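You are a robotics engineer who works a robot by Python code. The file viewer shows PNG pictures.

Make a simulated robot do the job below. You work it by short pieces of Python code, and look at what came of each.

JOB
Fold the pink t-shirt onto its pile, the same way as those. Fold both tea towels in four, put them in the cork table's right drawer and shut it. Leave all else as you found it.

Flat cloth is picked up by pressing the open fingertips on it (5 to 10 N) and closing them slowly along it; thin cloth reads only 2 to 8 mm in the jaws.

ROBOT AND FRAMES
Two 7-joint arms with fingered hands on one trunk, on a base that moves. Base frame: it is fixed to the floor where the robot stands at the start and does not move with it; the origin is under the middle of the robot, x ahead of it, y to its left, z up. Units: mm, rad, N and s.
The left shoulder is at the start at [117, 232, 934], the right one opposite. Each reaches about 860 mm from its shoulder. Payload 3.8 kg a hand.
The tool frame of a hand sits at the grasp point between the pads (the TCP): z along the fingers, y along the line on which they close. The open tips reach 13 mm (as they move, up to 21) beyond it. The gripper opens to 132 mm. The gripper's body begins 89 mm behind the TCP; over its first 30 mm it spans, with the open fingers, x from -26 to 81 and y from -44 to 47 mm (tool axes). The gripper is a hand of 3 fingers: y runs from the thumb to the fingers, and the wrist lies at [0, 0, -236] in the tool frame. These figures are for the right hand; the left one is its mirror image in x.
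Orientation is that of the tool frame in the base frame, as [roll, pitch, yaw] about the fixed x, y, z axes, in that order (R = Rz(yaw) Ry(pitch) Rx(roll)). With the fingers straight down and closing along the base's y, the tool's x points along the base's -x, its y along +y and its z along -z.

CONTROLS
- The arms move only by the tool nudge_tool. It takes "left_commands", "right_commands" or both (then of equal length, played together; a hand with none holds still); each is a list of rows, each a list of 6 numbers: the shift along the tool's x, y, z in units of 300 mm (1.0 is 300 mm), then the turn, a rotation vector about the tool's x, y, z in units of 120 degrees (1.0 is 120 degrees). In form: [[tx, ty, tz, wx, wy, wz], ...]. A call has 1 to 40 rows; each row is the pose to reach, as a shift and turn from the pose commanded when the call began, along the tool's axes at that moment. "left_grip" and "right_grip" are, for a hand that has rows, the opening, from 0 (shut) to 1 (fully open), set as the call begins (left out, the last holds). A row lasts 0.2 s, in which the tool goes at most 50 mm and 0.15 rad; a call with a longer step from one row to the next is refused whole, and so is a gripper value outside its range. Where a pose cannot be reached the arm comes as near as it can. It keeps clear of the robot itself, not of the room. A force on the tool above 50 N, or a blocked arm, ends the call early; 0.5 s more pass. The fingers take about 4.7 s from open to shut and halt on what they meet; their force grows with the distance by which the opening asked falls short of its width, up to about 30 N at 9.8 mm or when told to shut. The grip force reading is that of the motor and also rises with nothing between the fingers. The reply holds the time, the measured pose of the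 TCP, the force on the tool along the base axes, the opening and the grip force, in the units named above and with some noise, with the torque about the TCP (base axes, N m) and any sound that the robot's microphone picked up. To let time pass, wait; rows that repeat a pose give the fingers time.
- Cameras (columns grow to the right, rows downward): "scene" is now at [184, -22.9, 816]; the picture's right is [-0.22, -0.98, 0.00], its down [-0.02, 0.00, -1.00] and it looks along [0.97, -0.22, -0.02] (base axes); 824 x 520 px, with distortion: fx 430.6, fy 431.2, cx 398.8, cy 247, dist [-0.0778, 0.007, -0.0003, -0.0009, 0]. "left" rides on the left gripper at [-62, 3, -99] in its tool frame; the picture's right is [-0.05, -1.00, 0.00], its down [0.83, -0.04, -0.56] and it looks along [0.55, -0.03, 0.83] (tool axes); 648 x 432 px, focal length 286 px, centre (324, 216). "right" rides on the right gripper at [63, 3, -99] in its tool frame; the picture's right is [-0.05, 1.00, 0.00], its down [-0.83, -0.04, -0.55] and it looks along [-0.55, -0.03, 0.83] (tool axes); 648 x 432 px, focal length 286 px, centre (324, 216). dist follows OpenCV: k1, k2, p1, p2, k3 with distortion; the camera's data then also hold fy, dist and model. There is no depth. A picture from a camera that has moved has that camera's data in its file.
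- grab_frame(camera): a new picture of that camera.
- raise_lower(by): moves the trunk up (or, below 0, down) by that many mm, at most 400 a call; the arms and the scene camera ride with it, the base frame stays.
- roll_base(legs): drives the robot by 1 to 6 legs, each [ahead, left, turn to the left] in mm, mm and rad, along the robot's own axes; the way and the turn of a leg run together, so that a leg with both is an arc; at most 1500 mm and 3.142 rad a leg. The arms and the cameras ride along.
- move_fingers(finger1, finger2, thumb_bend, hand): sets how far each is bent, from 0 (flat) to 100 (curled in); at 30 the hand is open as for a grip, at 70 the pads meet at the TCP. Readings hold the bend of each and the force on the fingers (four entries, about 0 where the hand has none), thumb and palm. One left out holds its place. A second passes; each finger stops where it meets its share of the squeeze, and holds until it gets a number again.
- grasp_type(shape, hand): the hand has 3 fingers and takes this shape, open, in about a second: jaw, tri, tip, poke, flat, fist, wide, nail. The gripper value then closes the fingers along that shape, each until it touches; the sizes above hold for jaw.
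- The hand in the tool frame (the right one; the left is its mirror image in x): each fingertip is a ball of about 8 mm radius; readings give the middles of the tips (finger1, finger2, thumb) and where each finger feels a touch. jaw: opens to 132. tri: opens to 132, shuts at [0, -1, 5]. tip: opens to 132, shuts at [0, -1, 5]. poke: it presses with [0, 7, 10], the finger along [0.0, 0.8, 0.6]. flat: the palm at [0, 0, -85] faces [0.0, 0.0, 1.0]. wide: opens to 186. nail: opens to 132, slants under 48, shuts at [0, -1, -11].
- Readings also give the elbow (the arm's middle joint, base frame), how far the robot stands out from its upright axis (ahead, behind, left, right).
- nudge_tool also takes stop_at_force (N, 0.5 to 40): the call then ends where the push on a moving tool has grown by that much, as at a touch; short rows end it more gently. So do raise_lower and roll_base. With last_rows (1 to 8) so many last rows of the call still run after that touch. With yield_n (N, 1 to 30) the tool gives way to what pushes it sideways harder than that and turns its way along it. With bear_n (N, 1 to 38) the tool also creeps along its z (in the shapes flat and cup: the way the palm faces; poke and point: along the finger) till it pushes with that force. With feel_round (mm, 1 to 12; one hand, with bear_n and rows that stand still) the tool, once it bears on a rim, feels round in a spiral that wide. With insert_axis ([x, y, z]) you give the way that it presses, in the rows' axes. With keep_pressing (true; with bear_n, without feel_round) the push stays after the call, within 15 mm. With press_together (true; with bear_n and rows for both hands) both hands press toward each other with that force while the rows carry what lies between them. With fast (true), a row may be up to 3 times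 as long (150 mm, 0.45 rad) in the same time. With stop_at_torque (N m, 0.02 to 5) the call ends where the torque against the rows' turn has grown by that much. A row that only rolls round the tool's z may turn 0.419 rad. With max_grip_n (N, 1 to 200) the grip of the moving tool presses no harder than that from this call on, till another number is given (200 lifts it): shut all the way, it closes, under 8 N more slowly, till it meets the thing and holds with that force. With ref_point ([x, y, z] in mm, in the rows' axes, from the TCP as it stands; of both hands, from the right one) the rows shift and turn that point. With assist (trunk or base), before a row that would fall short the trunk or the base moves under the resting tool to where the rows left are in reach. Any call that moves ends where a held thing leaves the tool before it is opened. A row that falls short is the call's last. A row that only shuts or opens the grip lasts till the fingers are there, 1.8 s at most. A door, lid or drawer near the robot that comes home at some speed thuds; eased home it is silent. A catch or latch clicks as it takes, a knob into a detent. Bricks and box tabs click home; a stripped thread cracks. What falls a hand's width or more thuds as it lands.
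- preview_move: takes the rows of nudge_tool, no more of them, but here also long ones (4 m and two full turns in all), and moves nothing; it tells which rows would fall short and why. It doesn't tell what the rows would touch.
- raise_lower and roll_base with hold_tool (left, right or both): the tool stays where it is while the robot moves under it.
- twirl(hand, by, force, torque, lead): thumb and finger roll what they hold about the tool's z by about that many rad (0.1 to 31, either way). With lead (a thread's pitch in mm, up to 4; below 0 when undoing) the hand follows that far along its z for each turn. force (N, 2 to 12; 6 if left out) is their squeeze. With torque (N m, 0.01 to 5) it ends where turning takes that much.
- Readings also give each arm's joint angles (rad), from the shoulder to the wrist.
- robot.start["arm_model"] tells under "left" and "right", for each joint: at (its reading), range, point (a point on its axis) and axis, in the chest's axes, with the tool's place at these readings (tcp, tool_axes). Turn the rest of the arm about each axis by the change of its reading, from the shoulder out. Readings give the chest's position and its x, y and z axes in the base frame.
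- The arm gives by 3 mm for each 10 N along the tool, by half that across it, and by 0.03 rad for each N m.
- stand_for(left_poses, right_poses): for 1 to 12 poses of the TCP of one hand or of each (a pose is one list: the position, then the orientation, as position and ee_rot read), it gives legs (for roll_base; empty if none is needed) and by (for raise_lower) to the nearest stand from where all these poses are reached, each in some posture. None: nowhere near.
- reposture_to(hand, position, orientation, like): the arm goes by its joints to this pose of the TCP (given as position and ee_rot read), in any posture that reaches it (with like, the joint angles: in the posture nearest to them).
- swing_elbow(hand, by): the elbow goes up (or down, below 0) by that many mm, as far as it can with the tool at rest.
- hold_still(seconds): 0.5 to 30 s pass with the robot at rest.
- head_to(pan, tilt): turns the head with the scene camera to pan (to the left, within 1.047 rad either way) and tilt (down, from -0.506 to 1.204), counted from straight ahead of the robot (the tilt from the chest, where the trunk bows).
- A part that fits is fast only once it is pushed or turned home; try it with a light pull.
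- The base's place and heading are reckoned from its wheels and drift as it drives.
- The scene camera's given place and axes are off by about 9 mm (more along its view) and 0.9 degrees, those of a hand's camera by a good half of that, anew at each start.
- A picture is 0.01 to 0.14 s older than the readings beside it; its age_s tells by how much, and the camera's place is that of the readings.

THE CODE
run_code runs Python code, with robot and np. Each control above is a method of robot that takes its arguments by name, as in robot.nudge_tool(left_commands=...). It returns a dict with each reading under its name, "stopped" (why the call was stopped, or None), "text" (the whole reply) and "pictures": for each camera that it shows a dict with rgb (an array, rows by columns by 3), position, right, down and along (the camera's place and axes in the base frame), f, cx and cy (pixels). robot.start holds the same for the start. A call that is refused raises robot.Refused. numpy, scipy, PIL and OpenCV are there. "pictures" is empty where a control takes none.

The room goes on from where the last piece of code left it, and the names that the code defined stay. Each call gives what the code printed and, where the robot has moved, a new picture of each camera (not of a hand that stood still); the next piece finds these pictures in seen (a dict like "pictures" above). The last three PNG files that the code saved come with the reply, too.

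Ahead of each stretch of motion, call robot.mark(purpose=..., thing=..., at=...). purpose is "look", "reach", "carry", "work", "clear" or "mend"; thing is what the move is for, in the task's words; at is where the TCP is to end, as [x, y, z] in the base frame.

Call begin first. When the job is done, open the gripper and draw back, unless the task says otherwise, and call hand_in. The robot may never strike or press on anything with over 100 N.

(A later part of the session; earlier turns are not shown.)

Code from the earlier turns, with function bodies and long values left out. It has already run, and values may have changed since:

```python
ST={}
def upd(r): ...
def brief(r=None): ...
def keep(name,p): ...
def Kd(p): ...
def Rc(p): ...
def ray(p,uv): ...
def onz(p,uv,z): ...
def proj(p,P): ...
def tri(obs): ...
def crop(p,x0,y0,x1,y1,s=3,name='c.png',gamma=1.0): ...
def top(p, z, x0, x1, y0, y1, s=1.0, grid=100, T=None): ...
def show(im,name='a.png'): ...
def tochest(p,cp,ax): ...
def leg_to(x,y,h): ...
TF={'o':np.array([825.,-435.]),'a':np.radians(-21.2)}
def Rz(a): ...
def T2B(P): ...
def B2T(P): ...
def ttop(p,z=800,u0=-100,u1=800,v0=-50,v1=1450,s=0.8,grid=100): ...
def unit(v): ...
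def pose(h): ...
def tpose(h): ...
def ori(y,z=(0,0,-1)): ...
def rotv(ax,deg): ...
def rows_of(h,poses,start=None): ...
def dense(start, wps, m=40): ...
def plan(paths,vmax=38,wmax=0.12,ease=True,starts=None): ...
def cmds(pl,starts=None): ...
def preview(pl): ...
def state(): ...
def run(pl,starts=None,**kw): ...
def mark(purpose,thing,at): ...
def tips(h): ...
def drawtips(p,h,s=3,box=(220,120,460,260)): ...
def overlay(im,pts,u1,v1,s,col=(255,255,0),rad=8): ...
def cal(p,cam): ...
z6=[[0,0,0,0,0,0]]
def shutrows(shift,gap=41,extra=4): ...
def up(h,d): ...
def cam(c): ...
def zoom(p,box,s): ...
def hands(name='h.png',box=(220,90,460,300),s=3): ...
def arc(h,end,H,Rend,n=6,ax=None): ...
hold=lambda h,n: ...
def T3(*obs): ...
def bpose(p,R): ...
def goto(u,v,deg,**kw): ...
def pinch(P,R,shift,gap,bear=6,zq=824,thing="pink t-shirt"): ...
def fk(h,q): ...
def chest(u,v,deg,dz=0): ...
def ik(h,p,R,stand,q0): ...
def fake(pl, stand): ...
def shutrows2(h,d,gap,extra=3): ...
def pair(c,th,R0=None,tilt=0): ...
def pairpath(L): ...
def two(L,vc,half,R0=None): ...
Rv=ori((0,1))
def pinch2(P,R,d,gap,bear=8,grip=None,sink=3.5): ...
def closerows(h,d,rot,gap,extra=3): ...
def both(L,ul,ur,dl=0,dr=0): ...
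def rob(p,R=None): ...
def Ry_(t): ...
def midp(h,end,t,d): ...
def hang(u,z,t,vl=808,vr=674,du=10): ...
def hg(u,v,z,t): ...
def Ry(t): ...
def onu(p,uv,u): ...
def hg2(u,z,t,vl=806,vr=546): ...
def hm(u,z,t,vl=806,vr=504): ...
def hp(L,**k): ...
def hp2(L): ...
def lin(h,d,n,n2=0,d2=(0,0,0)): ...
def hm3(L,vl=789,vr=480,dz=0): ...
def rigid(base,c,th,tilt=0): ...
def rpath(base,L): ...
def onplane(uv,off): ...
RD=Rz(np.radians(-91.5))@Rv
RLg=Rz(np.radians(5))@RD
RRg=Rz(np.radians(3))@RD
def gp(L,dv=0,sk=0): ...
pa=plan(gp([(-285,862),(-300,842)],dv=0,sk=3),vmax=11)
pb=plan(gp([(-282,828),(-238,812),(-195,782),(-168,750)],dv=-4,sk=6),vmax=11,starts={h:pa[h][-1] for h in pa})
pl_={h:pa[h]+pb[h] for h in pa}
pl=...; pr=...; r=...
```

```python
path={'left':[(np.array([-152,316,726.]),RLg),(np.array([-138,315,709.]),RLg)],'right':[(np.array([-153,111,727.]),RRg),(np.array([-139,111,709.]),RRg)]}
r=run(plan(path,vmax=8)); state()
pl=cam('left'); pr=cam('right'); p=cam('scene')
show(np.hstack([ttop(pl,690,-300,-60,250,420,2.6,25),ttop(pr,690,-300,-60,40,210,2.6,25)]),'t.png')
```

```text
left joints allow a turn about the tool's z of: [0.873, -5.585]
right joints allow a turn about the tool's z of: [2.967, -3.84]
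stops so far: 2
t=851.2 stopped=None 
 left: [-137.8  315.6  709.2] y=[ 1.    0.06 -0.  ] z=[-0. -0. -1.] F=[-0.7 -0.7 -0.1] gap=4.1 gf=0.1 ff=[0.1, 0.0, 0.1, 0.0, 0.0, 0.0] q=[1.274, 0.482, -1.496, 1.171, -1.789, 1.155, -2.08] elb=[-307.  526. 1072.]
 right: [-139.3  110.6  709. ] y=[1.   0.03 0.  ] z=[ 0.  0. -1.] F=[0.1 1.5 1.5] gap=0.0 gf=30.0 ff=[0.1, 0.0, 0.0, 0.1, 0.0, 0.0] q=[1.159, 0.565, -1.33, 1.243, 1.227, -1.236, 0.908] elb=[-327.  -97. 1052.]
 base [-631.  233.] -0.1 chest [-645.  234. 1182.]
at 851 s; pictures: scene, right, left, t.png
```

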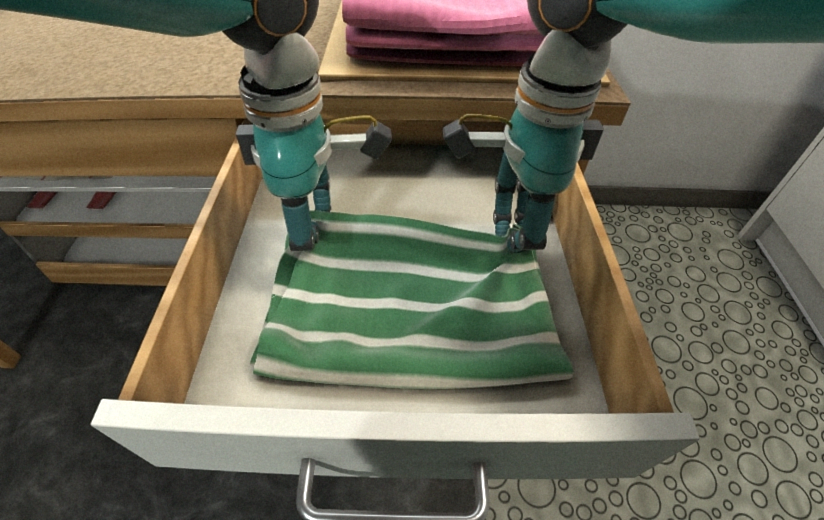

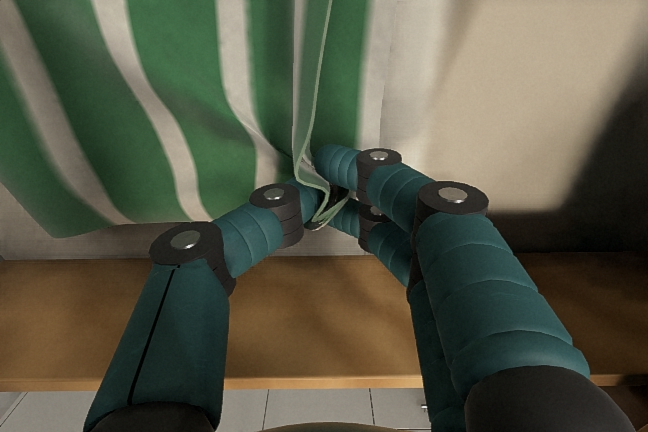

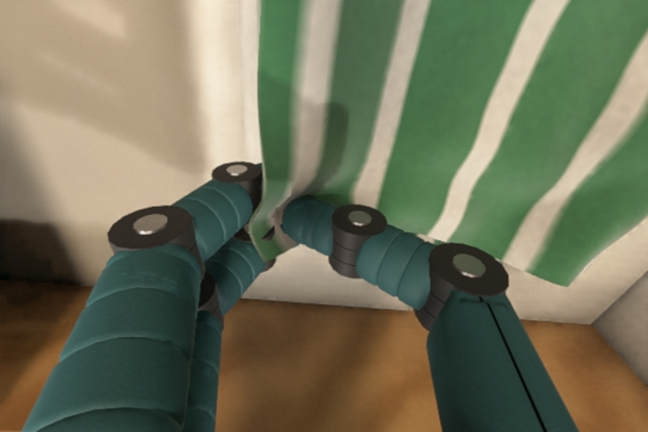

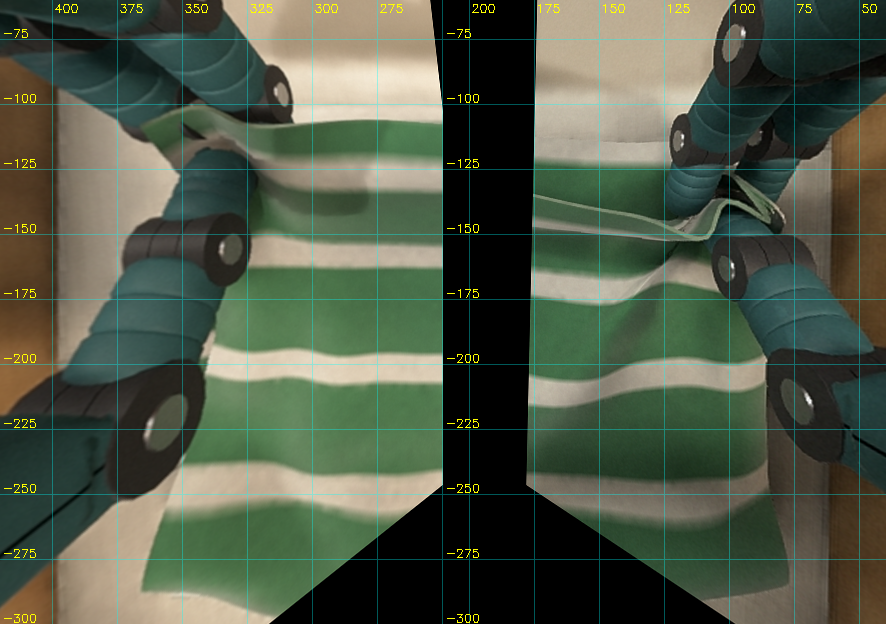

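```python
mark('clear','green tea towel',[-150,330,860])
r=upd(robot.nudge_tool(left_commands=lin('left',(20,0,4),8),right_commands=lin('right',(13,0,5),8),left_grip=0.24,right_grip=0.24)); state()
path={'left':[up('left',(8,0,12)),up('left',(6,3,45)),up('left',(-30,12,145))],'right':[up('right',(10,0,12)),up('right',(10,-3,45)),up('right',(-25,-6,145))]}
r=run(plan(path,vmax=18)); state()
p=cam('scene'); show(ttop(p,695,-360,40,30,440,1.8,50),'t.png')
```

```text
t=853.1 stopped=None 
 left: [-117.7  315.5  713.3] y=[ 1.    0.06 -0.  ] z=[-0. -0. -1.] F=[-0.8  0.2 -0.2] gap=32.9 gf=0.1 ff=[0.0, 0.0, 0.1, 0.0, 0.0, 0.0] q=[1.29, 0.443, -1.478, 1.061, -1.756, 1.164, -2.161] elb=[-306.  513. 1073.]
 right: [-126.1  110.5  714.3] y=[1.   0.03 0.  ] z=[ 0. -0. -1.] F=[-0.1  0.5  0. ] gap=31.7 gf=0.0 ff=[0.0, 0.0, 0.0, 0.1, 0.1, 0.0] q=[1.176, 0.546, -1.318, 1.185, 1.244, -1.243, 0.866] elb=[-324.  -89. 1055.]
 base [-631.  233.] -0.1 chest [-645.  234. 1182.]
left joints allow a turn about the tool's z of: [1.047, -5.236]
right joints allow a turn about the tool's z of: [1.92, -4.014]
stops so far: 2
t=856.0 stopped=None 
 left: [-148.2  327.4  858. ] y=[ 1.    0.06 -0.  ] z=[-0. -0. -1.] F=[-0.7  0.4 -0.1] gap=32.9 gf=0.2 ff=[0.1, 0.0, 0.0, 0.0, 0.1, 0.1] q=[1.461, 0.716, -1.398, 1.536, -1.662, 1.368, -1.951] elb=[-299.  577. 1157.]
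 right: [-150.5  104.6  859.1] y=[1.   0.02 0.  ] z=[ 0. -0. -1.] F=[-0.4  0.6 -0.3] gap=31.7 gf=0.0 ff=[0.0, 0.0, 0.0, 0.0, 0.1, 0.1] q=[1.323, 0.77, -1.22, 1.587, 1.377, -1.484, 1.045] elb=[-318. -140. 1128.]
 base [-631.  233.] -0.1 chest [-645.  234. 1182.]
at 856 s; pictures: scene, right, left, t.png
```

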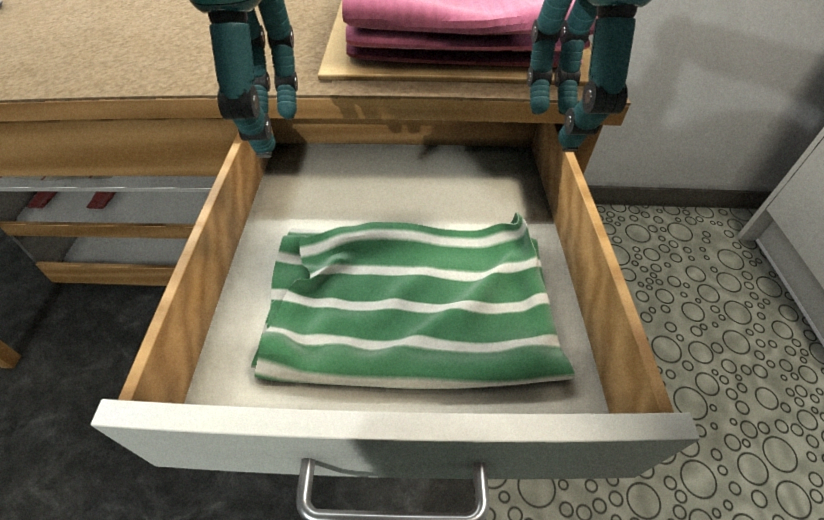

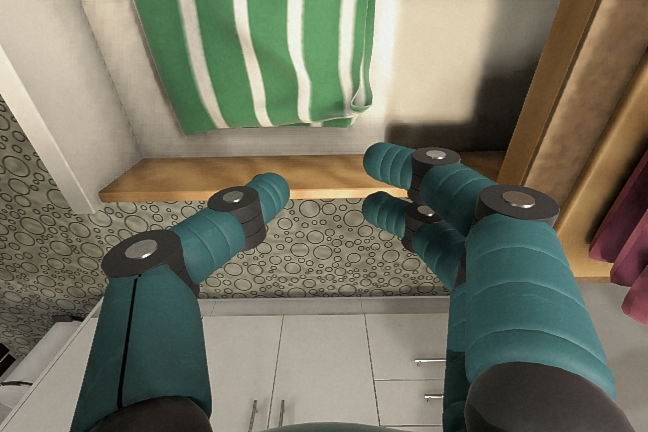

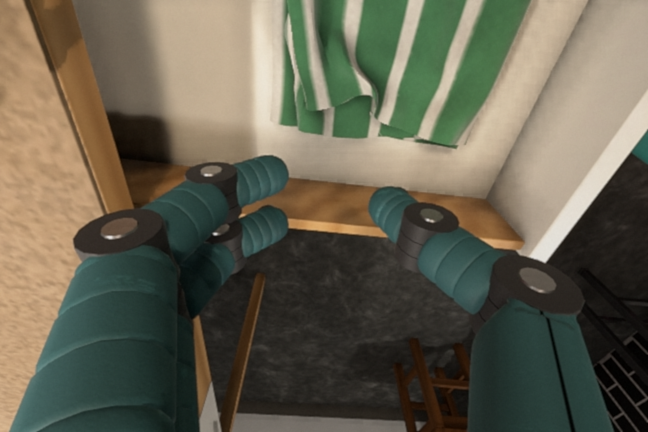

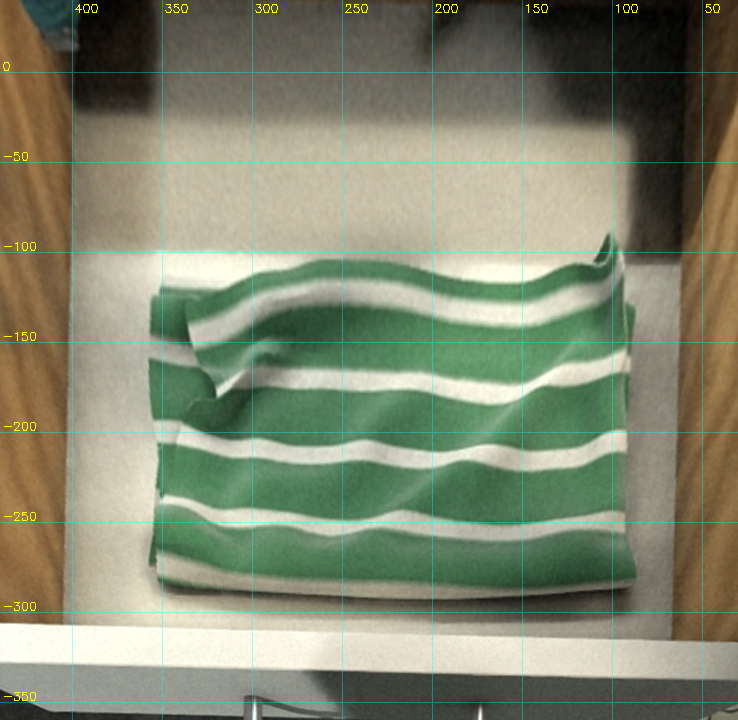

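```python
SB=(-240,1010,14)
# pre-grasp poses for the blue towel, high and clear, as seen from that stand
pre={'left':[(np.array([75,935,1000.]),Rv)],'right':[(np.array([275,915,1000.]),Rv)]}
f=fake(pre,SB); print(f['left'][0][0].round(),f['right'][0][0].round())
BH=(tpose('left'),tpose('right'))
mid=rigid(BH,(-195,170,955),130)
pl_=plan({'left':[mid[0],f['left'][0]],'right':[mid[1],f['right'][0]]},vmax=34,wmax=0.12); r=preview(pl_)
```

```text
[-344.   84. 1000.] [-154.   16. 1000.]
every row is in reach
left fingertips at the last pose, as now bent (base frame): [[558.0, -219.0, 995.0], [539.0, -205.0, 995.0], [520.0, -252.0, 996.0]]
right fingertips at the last pose, as now bent (base frame): [[691.0, -339.0, 995.0], [711.0, -352.0, 995.0], [673.0, -385.0, 996.0]]
at 856 s; pictures: scene
```

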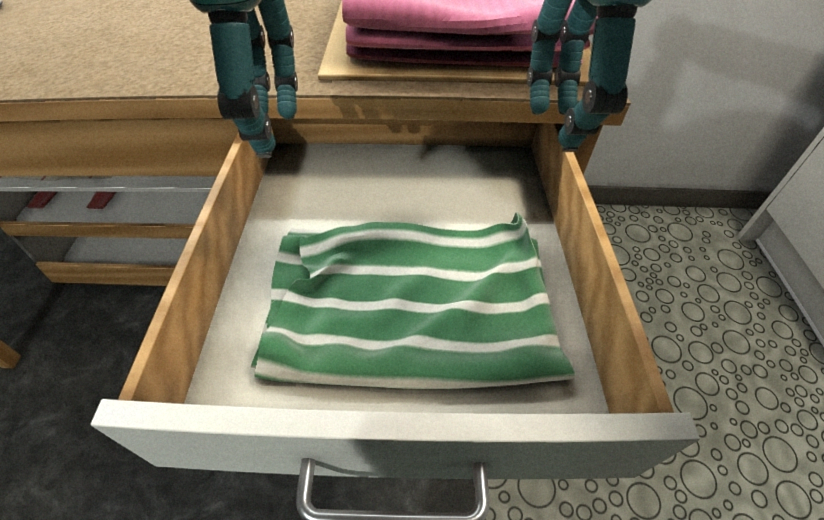

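```python
mark('reach','blue tea towel',[150,1200,980])
r=run(plan({'left':[up('left',(-50,25,120))],'right':[up('right',(-50,-10,120))]},vmax=30),left_grip=0.4,right_grip=0.4)
def legs_via(pts):
    x0=list(ST['robot x, y, heading']); out=[]
    for u,v,deg in pts:
        g=T2B([u,v,0]); h=TF['a']+np.radians(deg); out.append(leg_to(g[0],g[1],h)); ST['robot x, y, heading']=[g[0],g[1],h]
    ST['robot x, y, heading']=x0; return out
L=legs_via([(-625,690,0),(-285,1010,12)]); print(np.round(L,2))
r=upd(robot.roll_base(legs=L)); state()
```

```text
left joints allow a turn about the tool's z of: [1.047, -4.887]
right joints allow a turn about the tool's z of: [1.745, -4.189]
stops so far: 2
[[5.7100e+00 4.5678e+02 0.0000e+00]
 [3.7227e+02 2.8322e+02 2.1000e-01]]
t=865.4 stopped=None 
 left: [ 118.9 1219.7  978.7] y=[ 0.96  0.27 -0.  ] z=[-0.  0. -1.] F=[-0.8 -0.2 -0.4] gap=52.9 gf=0.1 ff=[0.0, 0.0, 0.0, 0.1, 0.0, 0.0] q=[1.592, 0.93, -1.279, 1.845, -1.491, 1.534, -1.829] elb=[ -56. 1461. 1224.]
 right: [171.5 966.8 979.5] y=[0.97 0.23 0.  ] z=[ 0.  0. -1.] F=[-0.3  0.2 -0.3] gap=52.4 gf=0.1 ff=[0.0, 0.1, 0.1, 0.0, 0.0, 0.0] q=[1.464, 0.946, -1.117, 1.869, 1.585, -1.642, 1.197] elb=[ 103.  678. 1194.]
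 base [-275. 1014.] 11.9 chest [-294. 1009. 1182.]
at 865 s; pictures: scene, right, left
```

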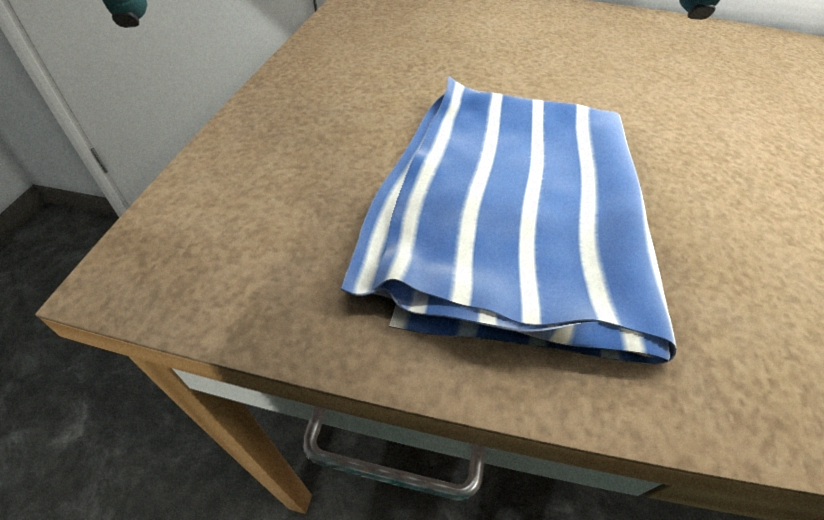

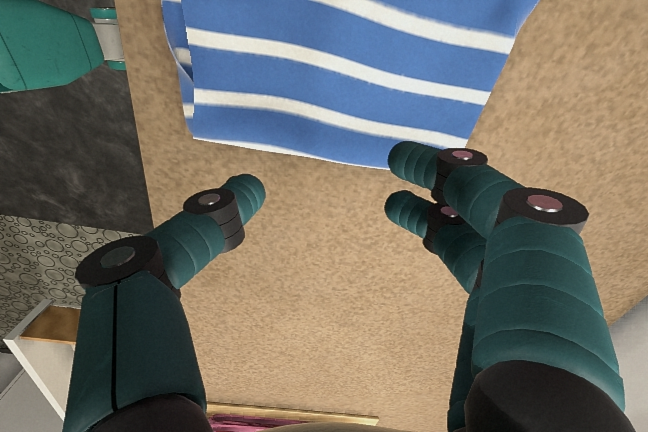

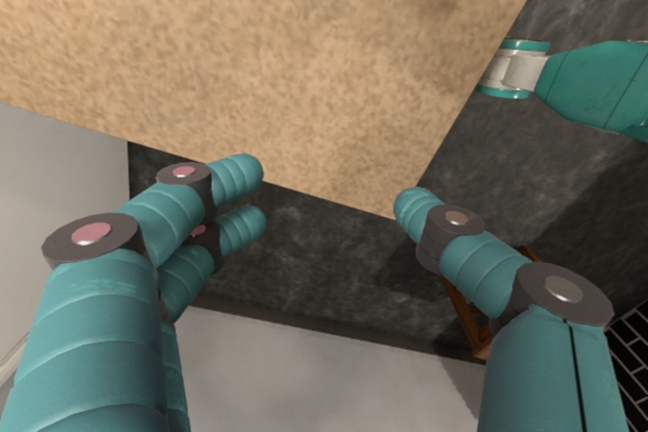

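```python
p=cam('scene'); pr=cam('right'); pl=cam('left')
crop(p,325,240,700,385,3,'c.png',0.7)
show(np.hstack([ttop(p,812,0,350,890,1200,1.9,25),ttop(pr,812,0,350,890,1200,1.9,25)]),'t.png')
crop(pr,140,0,300,170,5,'c2.png',0.8)
print('crease near',T3((p,(676,350)),(pr,(193,139))),'crease far',T3((p,(621,113)),(pr,(452,176))))
print('s4 near',T3((p,(604,320)),(pr,(195,96))),'s3 near',T3((p,(532,324)),(pr,(188,37))),'s4 far',T3((p,(583,105)),(pr,(464,144))),'s3 far',T3((p,(538,99)),(pr,(486,97))))
for n,uv,z in [('c_a',(342,290),812),('c_b',(388,281),822),('c_c',(389,326),804),('far1',(449,76),830),('far2',(444,96),806),('tcorner',(36,315),802),('edge',(800,487),802)]: print(n,B2T(onz(p,uv,z)).round())
```

```text
crease near (array([ 56.9, 915.8, 812.2]), [5.3, 5.3]) crease far (array([318.2, 918.1, 809.2]), [0.1, 0.1])
s4 near (array([ 63.9, 958.8, 819.8]), [6.1, 6.1]) s3 near (array([ 57.6, 999.9, 812. ]), [4.9, 4.9]) s4 far (array([311. , 956.2, 816.3]), [1.6, 1.6]) s3 far (array([310.6, 999.2, 816.6]), [1.7, 1.7])
c_a [  58. 1121.  812.]
c_b [  64. 1093.  822.]
c_c [  44. 1088.  804.]
far1 [ 310. 1089.  830.]
far2 [ 314. 1093.  806.]
tcorner [   2. 1314.  802.]
edge [ -7. 863. 802.]
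at 865 s; pictures: c.png, t.png, c2.png
```

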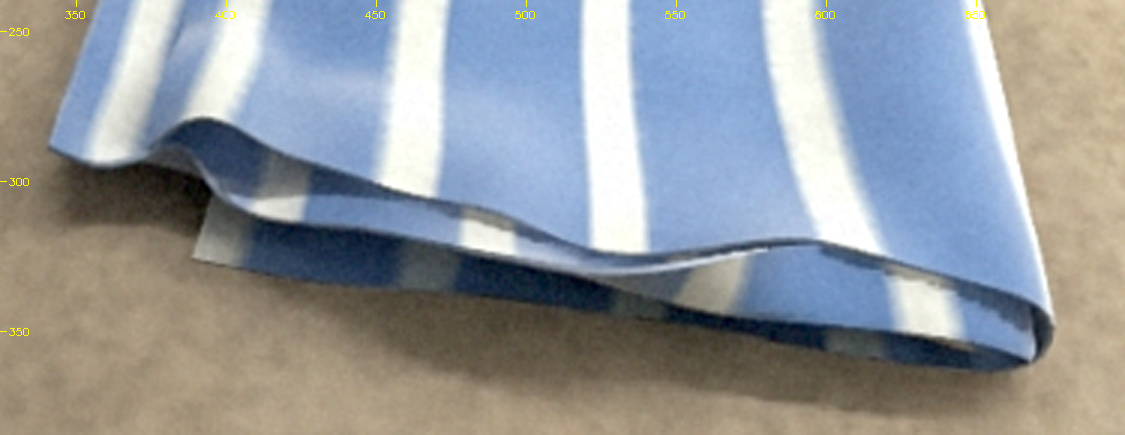

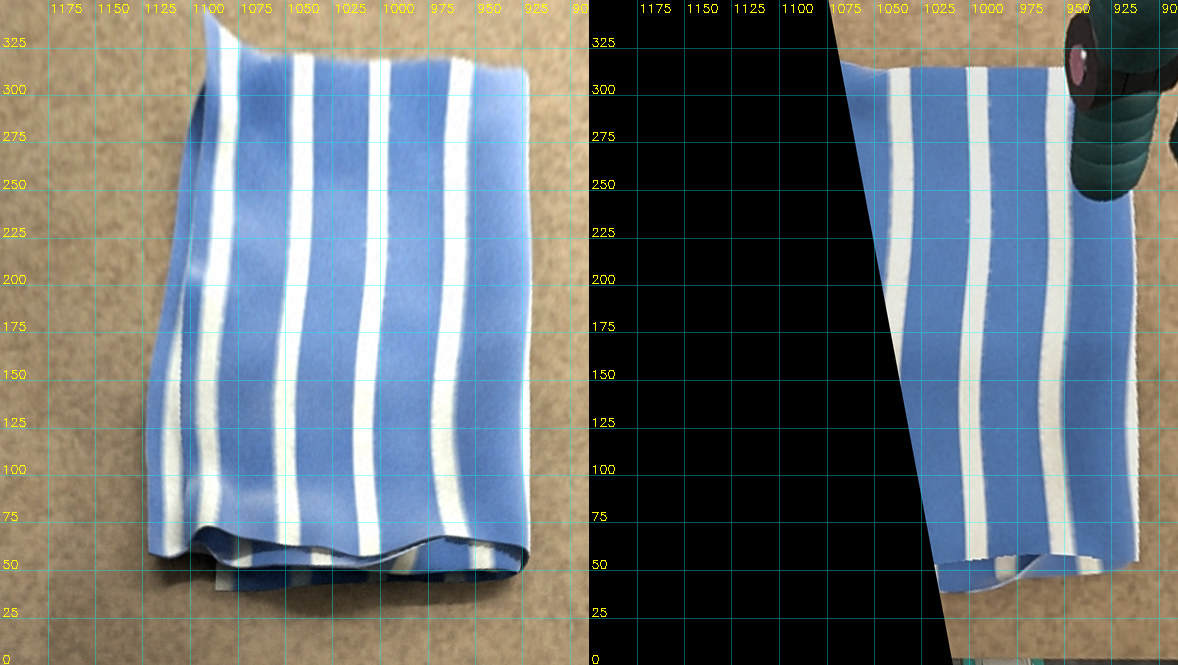

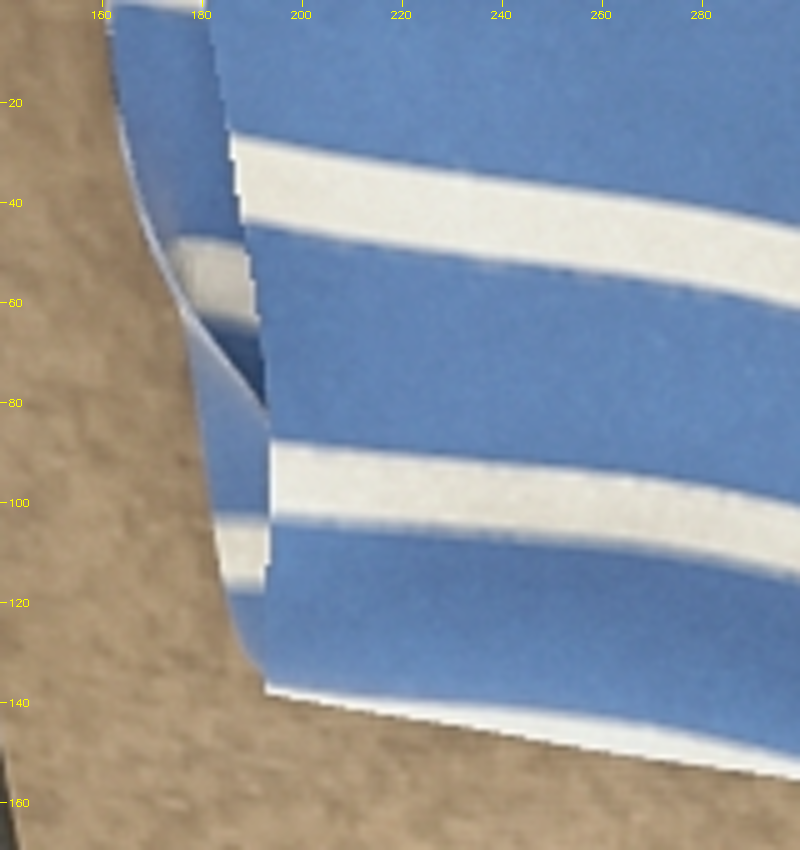

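```python
Rb=rotv((1,0,0),7)@Rv
path={'left':[(np.array([85,1090,950.]),Rz(np.radians(-38))@Rv),(np.array([87,945,880.]),rotv((1,0,0),5)@Rv),(np.array([88,924,848.]),Rb)],
      'right':[(np.array([262,935,950.]),Rz(np.radians(-38))@Rv),(np.array([289,922,880.]),rotv((1,0,0),5)@Rv),(np.array([290,924,848.]),Rb)]}
pl_=plan(path,vmax=30,wmax=0.12); r=preview(pl_)
if 'every row' in r['text']:
    mark('reach','blue tea towel',[88,924,822])
    r=run(pl_,left_grip=0.33,right_grip=0.33); state()
    for h in ('left','right'): print(h,[B2T(t).round().tolist() for t in tips(h)])
    pl=cam('left'); pr=cam('right')
    show(np.hstack([ttop(pl,814,10,190,860,1020,3,25),ttop(pr,814,190,370,860,1020,3,25)]),'t.png')
```

```text
every row is in reach
left fingertips at the last pose, as now bent (base frame): [[1265.0, 423.0, 848.0], [1243.0, 431.0, 848.0], [1229.0, 363.0, 840.0]]
right fingertips at the last pose, as now bent (base frame): [[1431.0, 358.0, 847.0], [1454.0, 349.0, 847.0], [1418.0, 290.0, 840.0]]
left joints allow a turn about the tool's z of: [2.793, -3.142]
right joints allow a turn about the tool's z of: [3.665, -2.269]
stops so far: 2
t=869.2 stopped=None 
 left: [ 88.2 925.4 847.7] y=[-0.    0.99  0.12] z=[ 0.    0.12 -0.99] F=[-0.7  0.2 -0.2] gap=43.2 gf=0.1 ff=[0.0, 0.1, 0.1, 0.1, 0.1, 0.1] q=[1.656, -0.031, -1.48, 1.251, -1.676, 1.478, -0.157] elb=[  11. 1179. 1147.]
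 right: [291.2 924.8 848.3] y=[0.   0.99 0.12] z=[ 0.    0.12 -0.99] F=[-0.2  0.5 -0.1] gap=42.6 gf=0.1 ff=[0.0, 0.1, 0.0, 0.0, 0.0, 0.1] q=[1.255, 0.883, -1.164, 1.374, 1.475, -1.34, -0.639] elb=[  94.  675. 1127.]
 base [-275. 1014.] 11.9 chest [-292. 1011. 1182.]
left [[101.0, 956.0, 847.0], [76.0, 956.0, 846.0], [89.0, 895.0, 840.0]]
right [[279.0, 956.0, 846.0], [303.0, 954.0, 847.0], [291.0, 894.0, 840.0]]
at 869 s; pictures: scene, right, left, t.png
```

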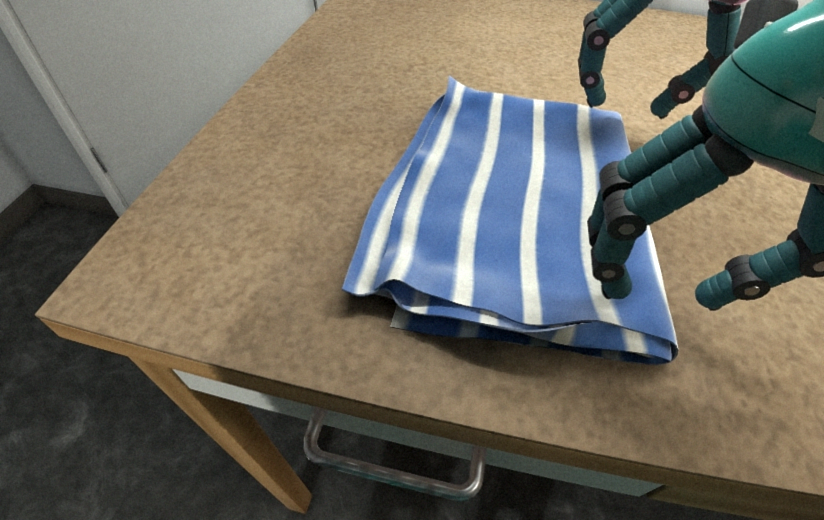

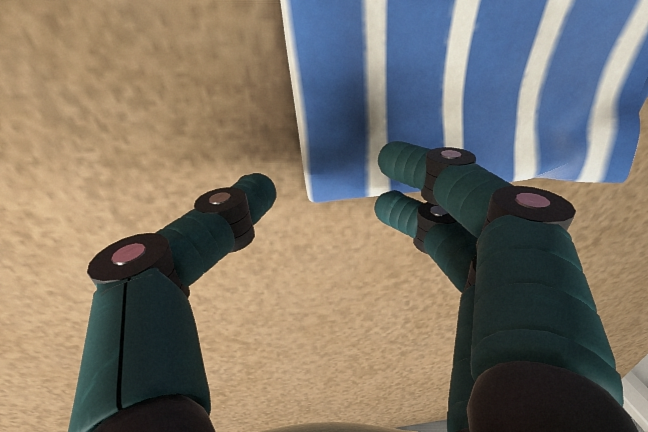

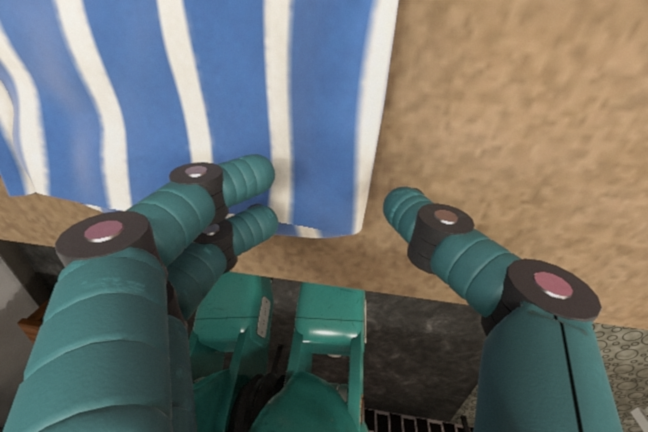

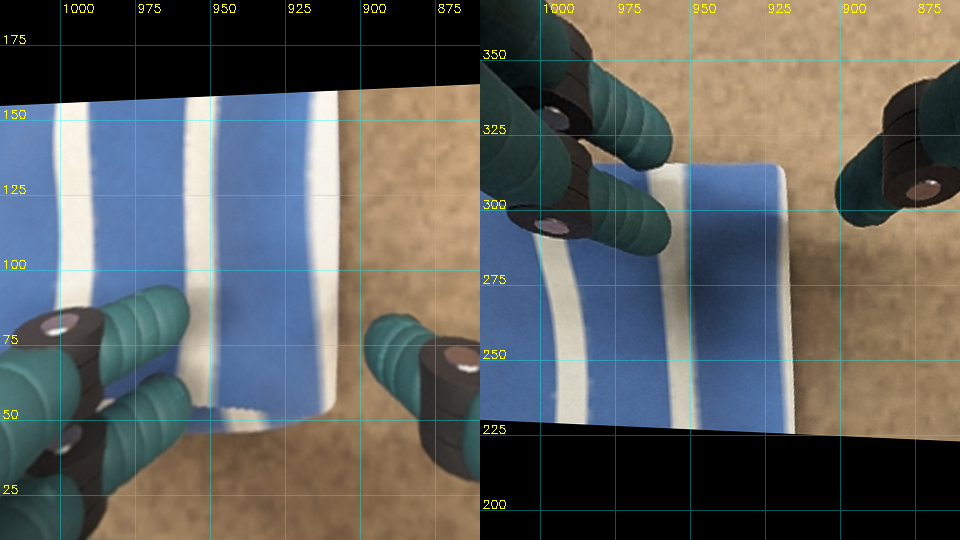

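```python
r=run(plan({'left':[(np.array([85,917,826.]),Rb)],'right':[(np.array([290,924,823.]),Rb)]},vmax=8))
r=upd(robot.nudge_tool(left_commands=z6*7,right_commands=z6*7,bear_n=7)); state()
for h in ('left','right'): print(h,[B2T(t).round().tolist() for t in tips(h)],ST[h+'_touch'])
p=cam('scene'); crop(p,540,220,780,400,4,'c.png',0.7)
```

```text
left joints allow a turn about the tool's z of: [2.793, -3.142]
right joints allow a turn about the tool's z of: [3.665, -2.269]
stops so far: 2
t=873.6 stopped=None 
 left: [ 85.1 916.7 820.9] y=[0.   0.99 0.12] z=[-0.    0.12 -0.99] F=[0.7 0.4 7.3] gap=43.7 gf=0.1 ff=[0.0, 0.0, 0.1, 0.0, 5.3, 0.0] q=[1.62, -0.086, -1.515, 1.178, -1.695, 1.443, -0.183] elb=[   6. 1166. 1131.]
 right: [289.5 924.9 817.4] y=[0.   0.99 0.11] z=[ 0.    0.11 -0.99] F=[-0.6 -1.   7.7] gap=42.6 gf=0.1 ff=[0.0, 0.0, 0.0, 0.0, 7.7, 0.0] q=[1.216, 0.845, -1.18, 1.333, 1.436, -1.3, -0.651] elb=[  93.  681. 1110.]
 base [-275. 1014.] 11.9 chest [-293. 1011. 1182.]
left [[98.0, 948.0, 820.0], [74.0, 947.0, 820.0], [85.0, 887.0, 813.0]] [None, None, [-2.8, -34.6, 14.4]]
right [[277.0, 956.0, 815.0], [301.0, 955.0, 816.0], [289.0, 894.0, 810.0]] [None, None, [1.4, -34.2, 13.8]]
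at 874 s; pictures: scene, right, left, c.png
```

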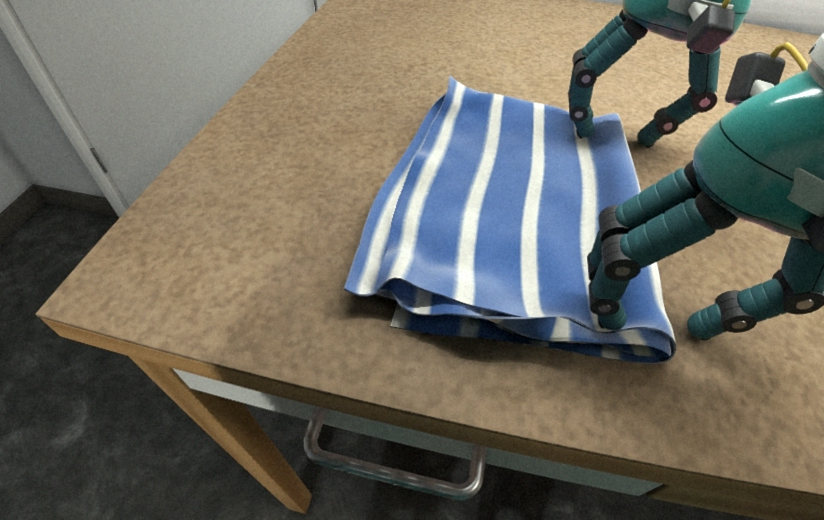

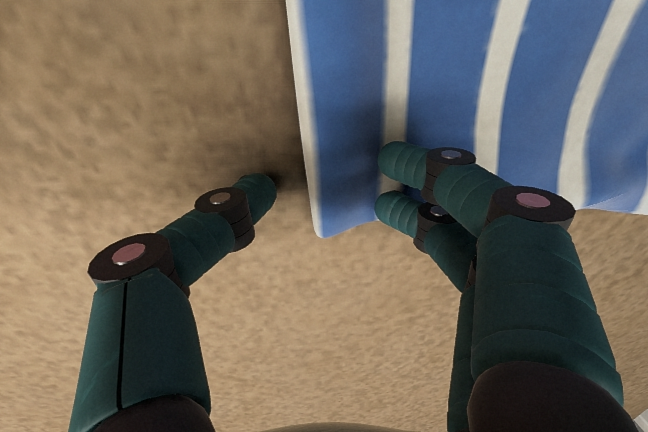

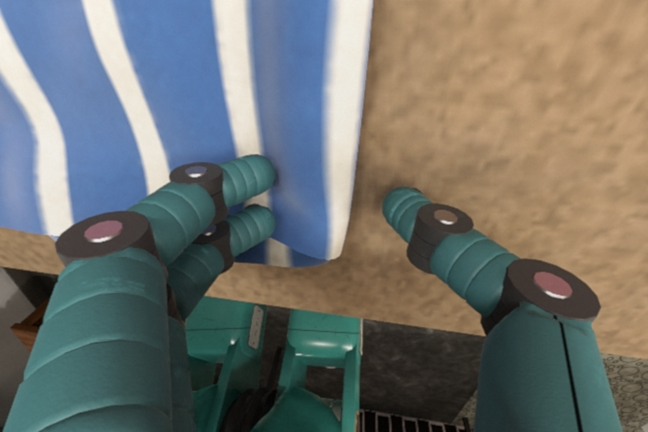

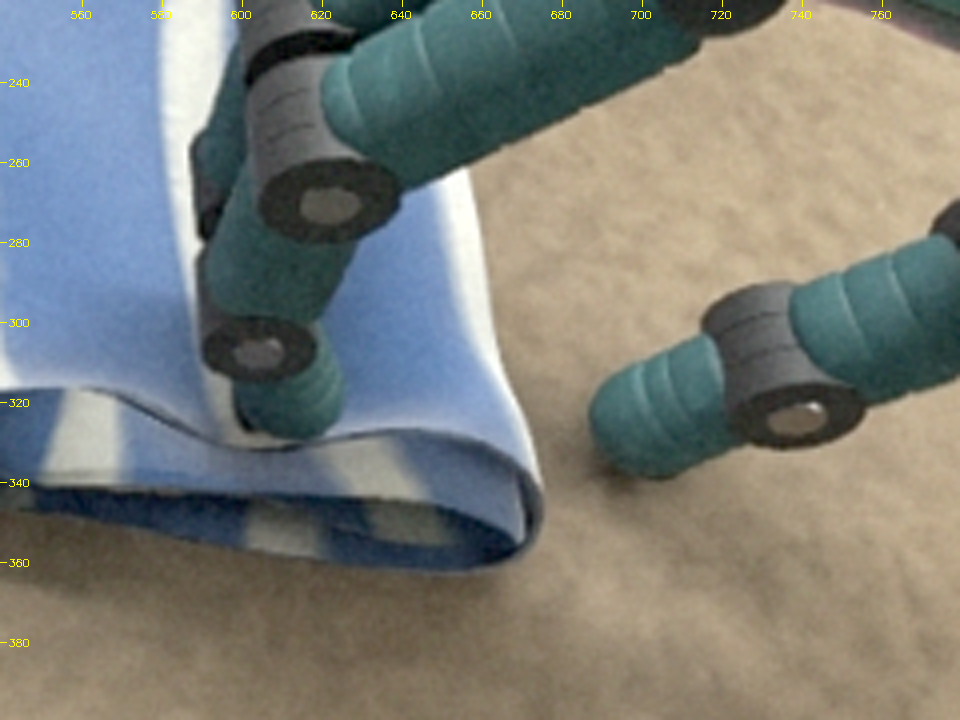

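```python
mark('work','blue tea towel',[85,936,821])
r=upd(robot.nudge_tool(left_commands=closerows('left',(0,19,-3),(2,0,0),43,extra=5),right_commands=closerows('right',(0,19,-3),(2,0,0),43,extra=5),left_grip=0,right_grip=0,bear_n=8)); state()
p=cam('scene'); crop(p,520,220,760,400,4,'c.png',0.7)
hands()
```

```text
t=876.6 stopped=None 
 left: [ 84.3 934.5 819.5] y=[0.   0.99 0.16] z=[ 0.    0.16 -0.99] F=[ 1.  -1.3  5.2] gap=6.0 gf=29.9 ff=[0.1, 0.1, 0.1, 0.0, 0.0, 0.0] q=[1.621, -0.058, -1.534, 1.216, -1.695, 1.464, -0.166] elb=[   8. 1174. 1133.]
 right: [290.1 942.2 816.7] y=[0.   0.99 0.15] z=[-0.    0.15 -0.99] F=[-0.9 -3.3  6.6] gap=0.7 gf=30.0 ff=[0.1, 0.0, 0.1, 0.0, 1.7, 0.0] q=[1.213, 0.815, -1.162, 1.307, 1.45, -1.285, -0.658] elb=[  94.  689. 1106.]
 base [-275. 1014.] 11.9 chest [-293. 1010. 1182.]
at 877 s; pictures: scene, right, left, c.png, h.png
```

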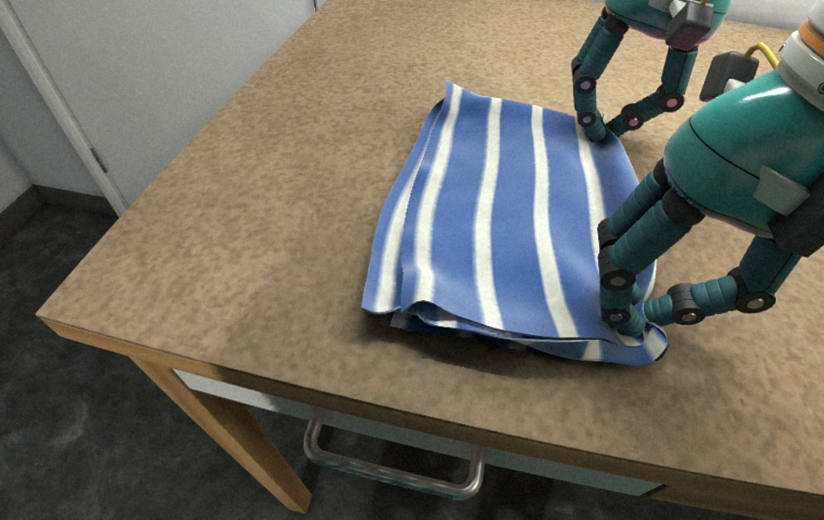

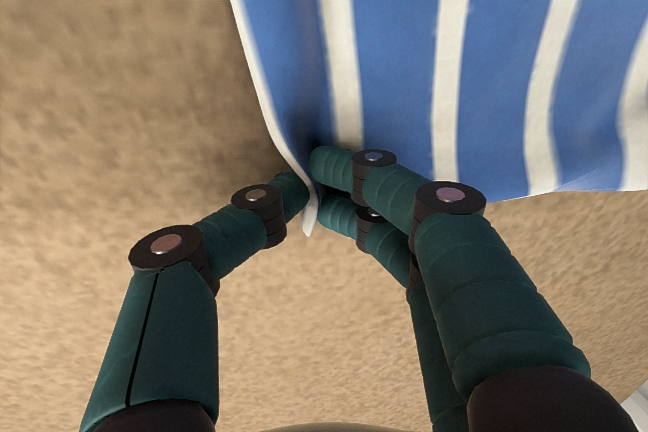

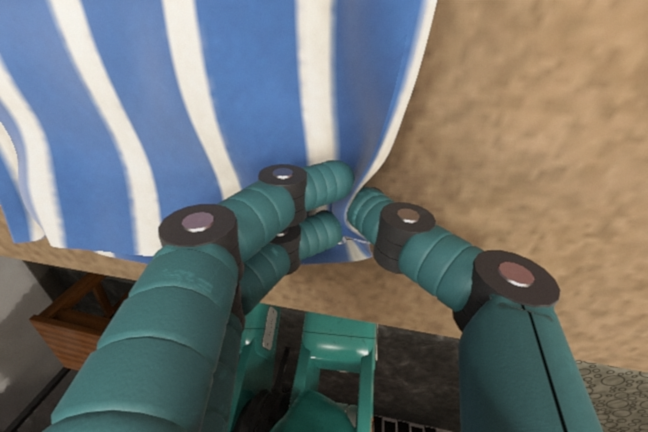

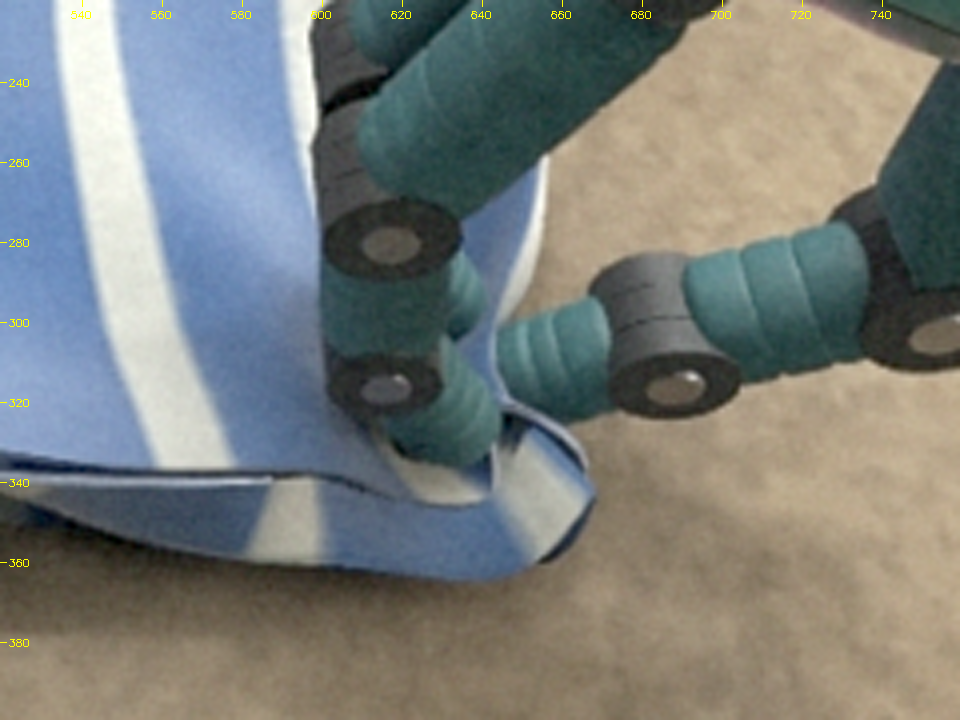

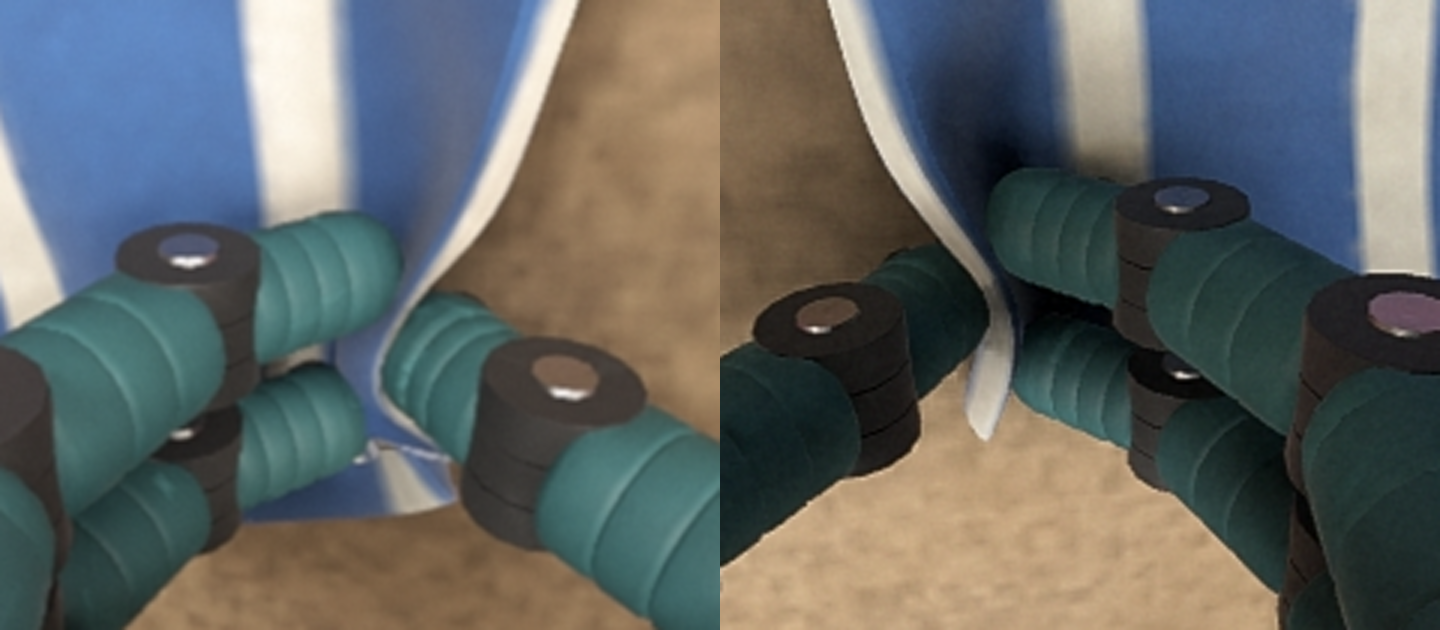

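```python
Rb2=rotv((1,0,0),4)@Rv
path={'left':[up('left',(0,2,20)),(np.array([84,950,890.]),Rb2)],'right':[up('right',(0,2,20)),(np.array([290,955,888.]),Rb2)]}
mark('carry','blue tea towel',[84,950,890])
r=run(plan(path,vmax=10)); state()
p=cam('scene'); crop(p,360,130,760,400,2.7,'c.png',0.7)
```

```text
left joints allow a turn about the tool's z of: [2.793, -3.142]
right joints allow a turn about the tool's z of: [3.491, -2.443]
stops so far: 2
t=880.1 stopped=None 
 left: [ 84.5 951.6 887.8] y=[0.   1.   0.08] z=[-0.    0.08 -1.  ] F=[-0.4  0.4 -0.5] gap=5.5 gf=30.7 ff=[0.1, 0.0, 0.0, 0.0, 0.0, 0.1] q=[1.686, 0.117, -1.426, 1.445, -1.634, 1.494, -0.117] elb=[  21. 1221. 1170.]
 right: [289.3 955.6 883.9] y=[0.   1.   0.08] z=[ 0.    0.08 -1.  ] F=[-0.4  0.  -0.2] gap=0.5 gf=30.4 ff=[0.0, 0.0, 0.0, 0.1, 0.0, 0.1] q=[1.335, 0.819, -1.147, 1.363, 1.461, -1.447, -0.565] elb=[ 105.  702. 1140.]
 base [-275. 1014.] 11.9 chest [-292. 1011. 1182.]
at 880 s; pictures: scene, right, left, c.png
```

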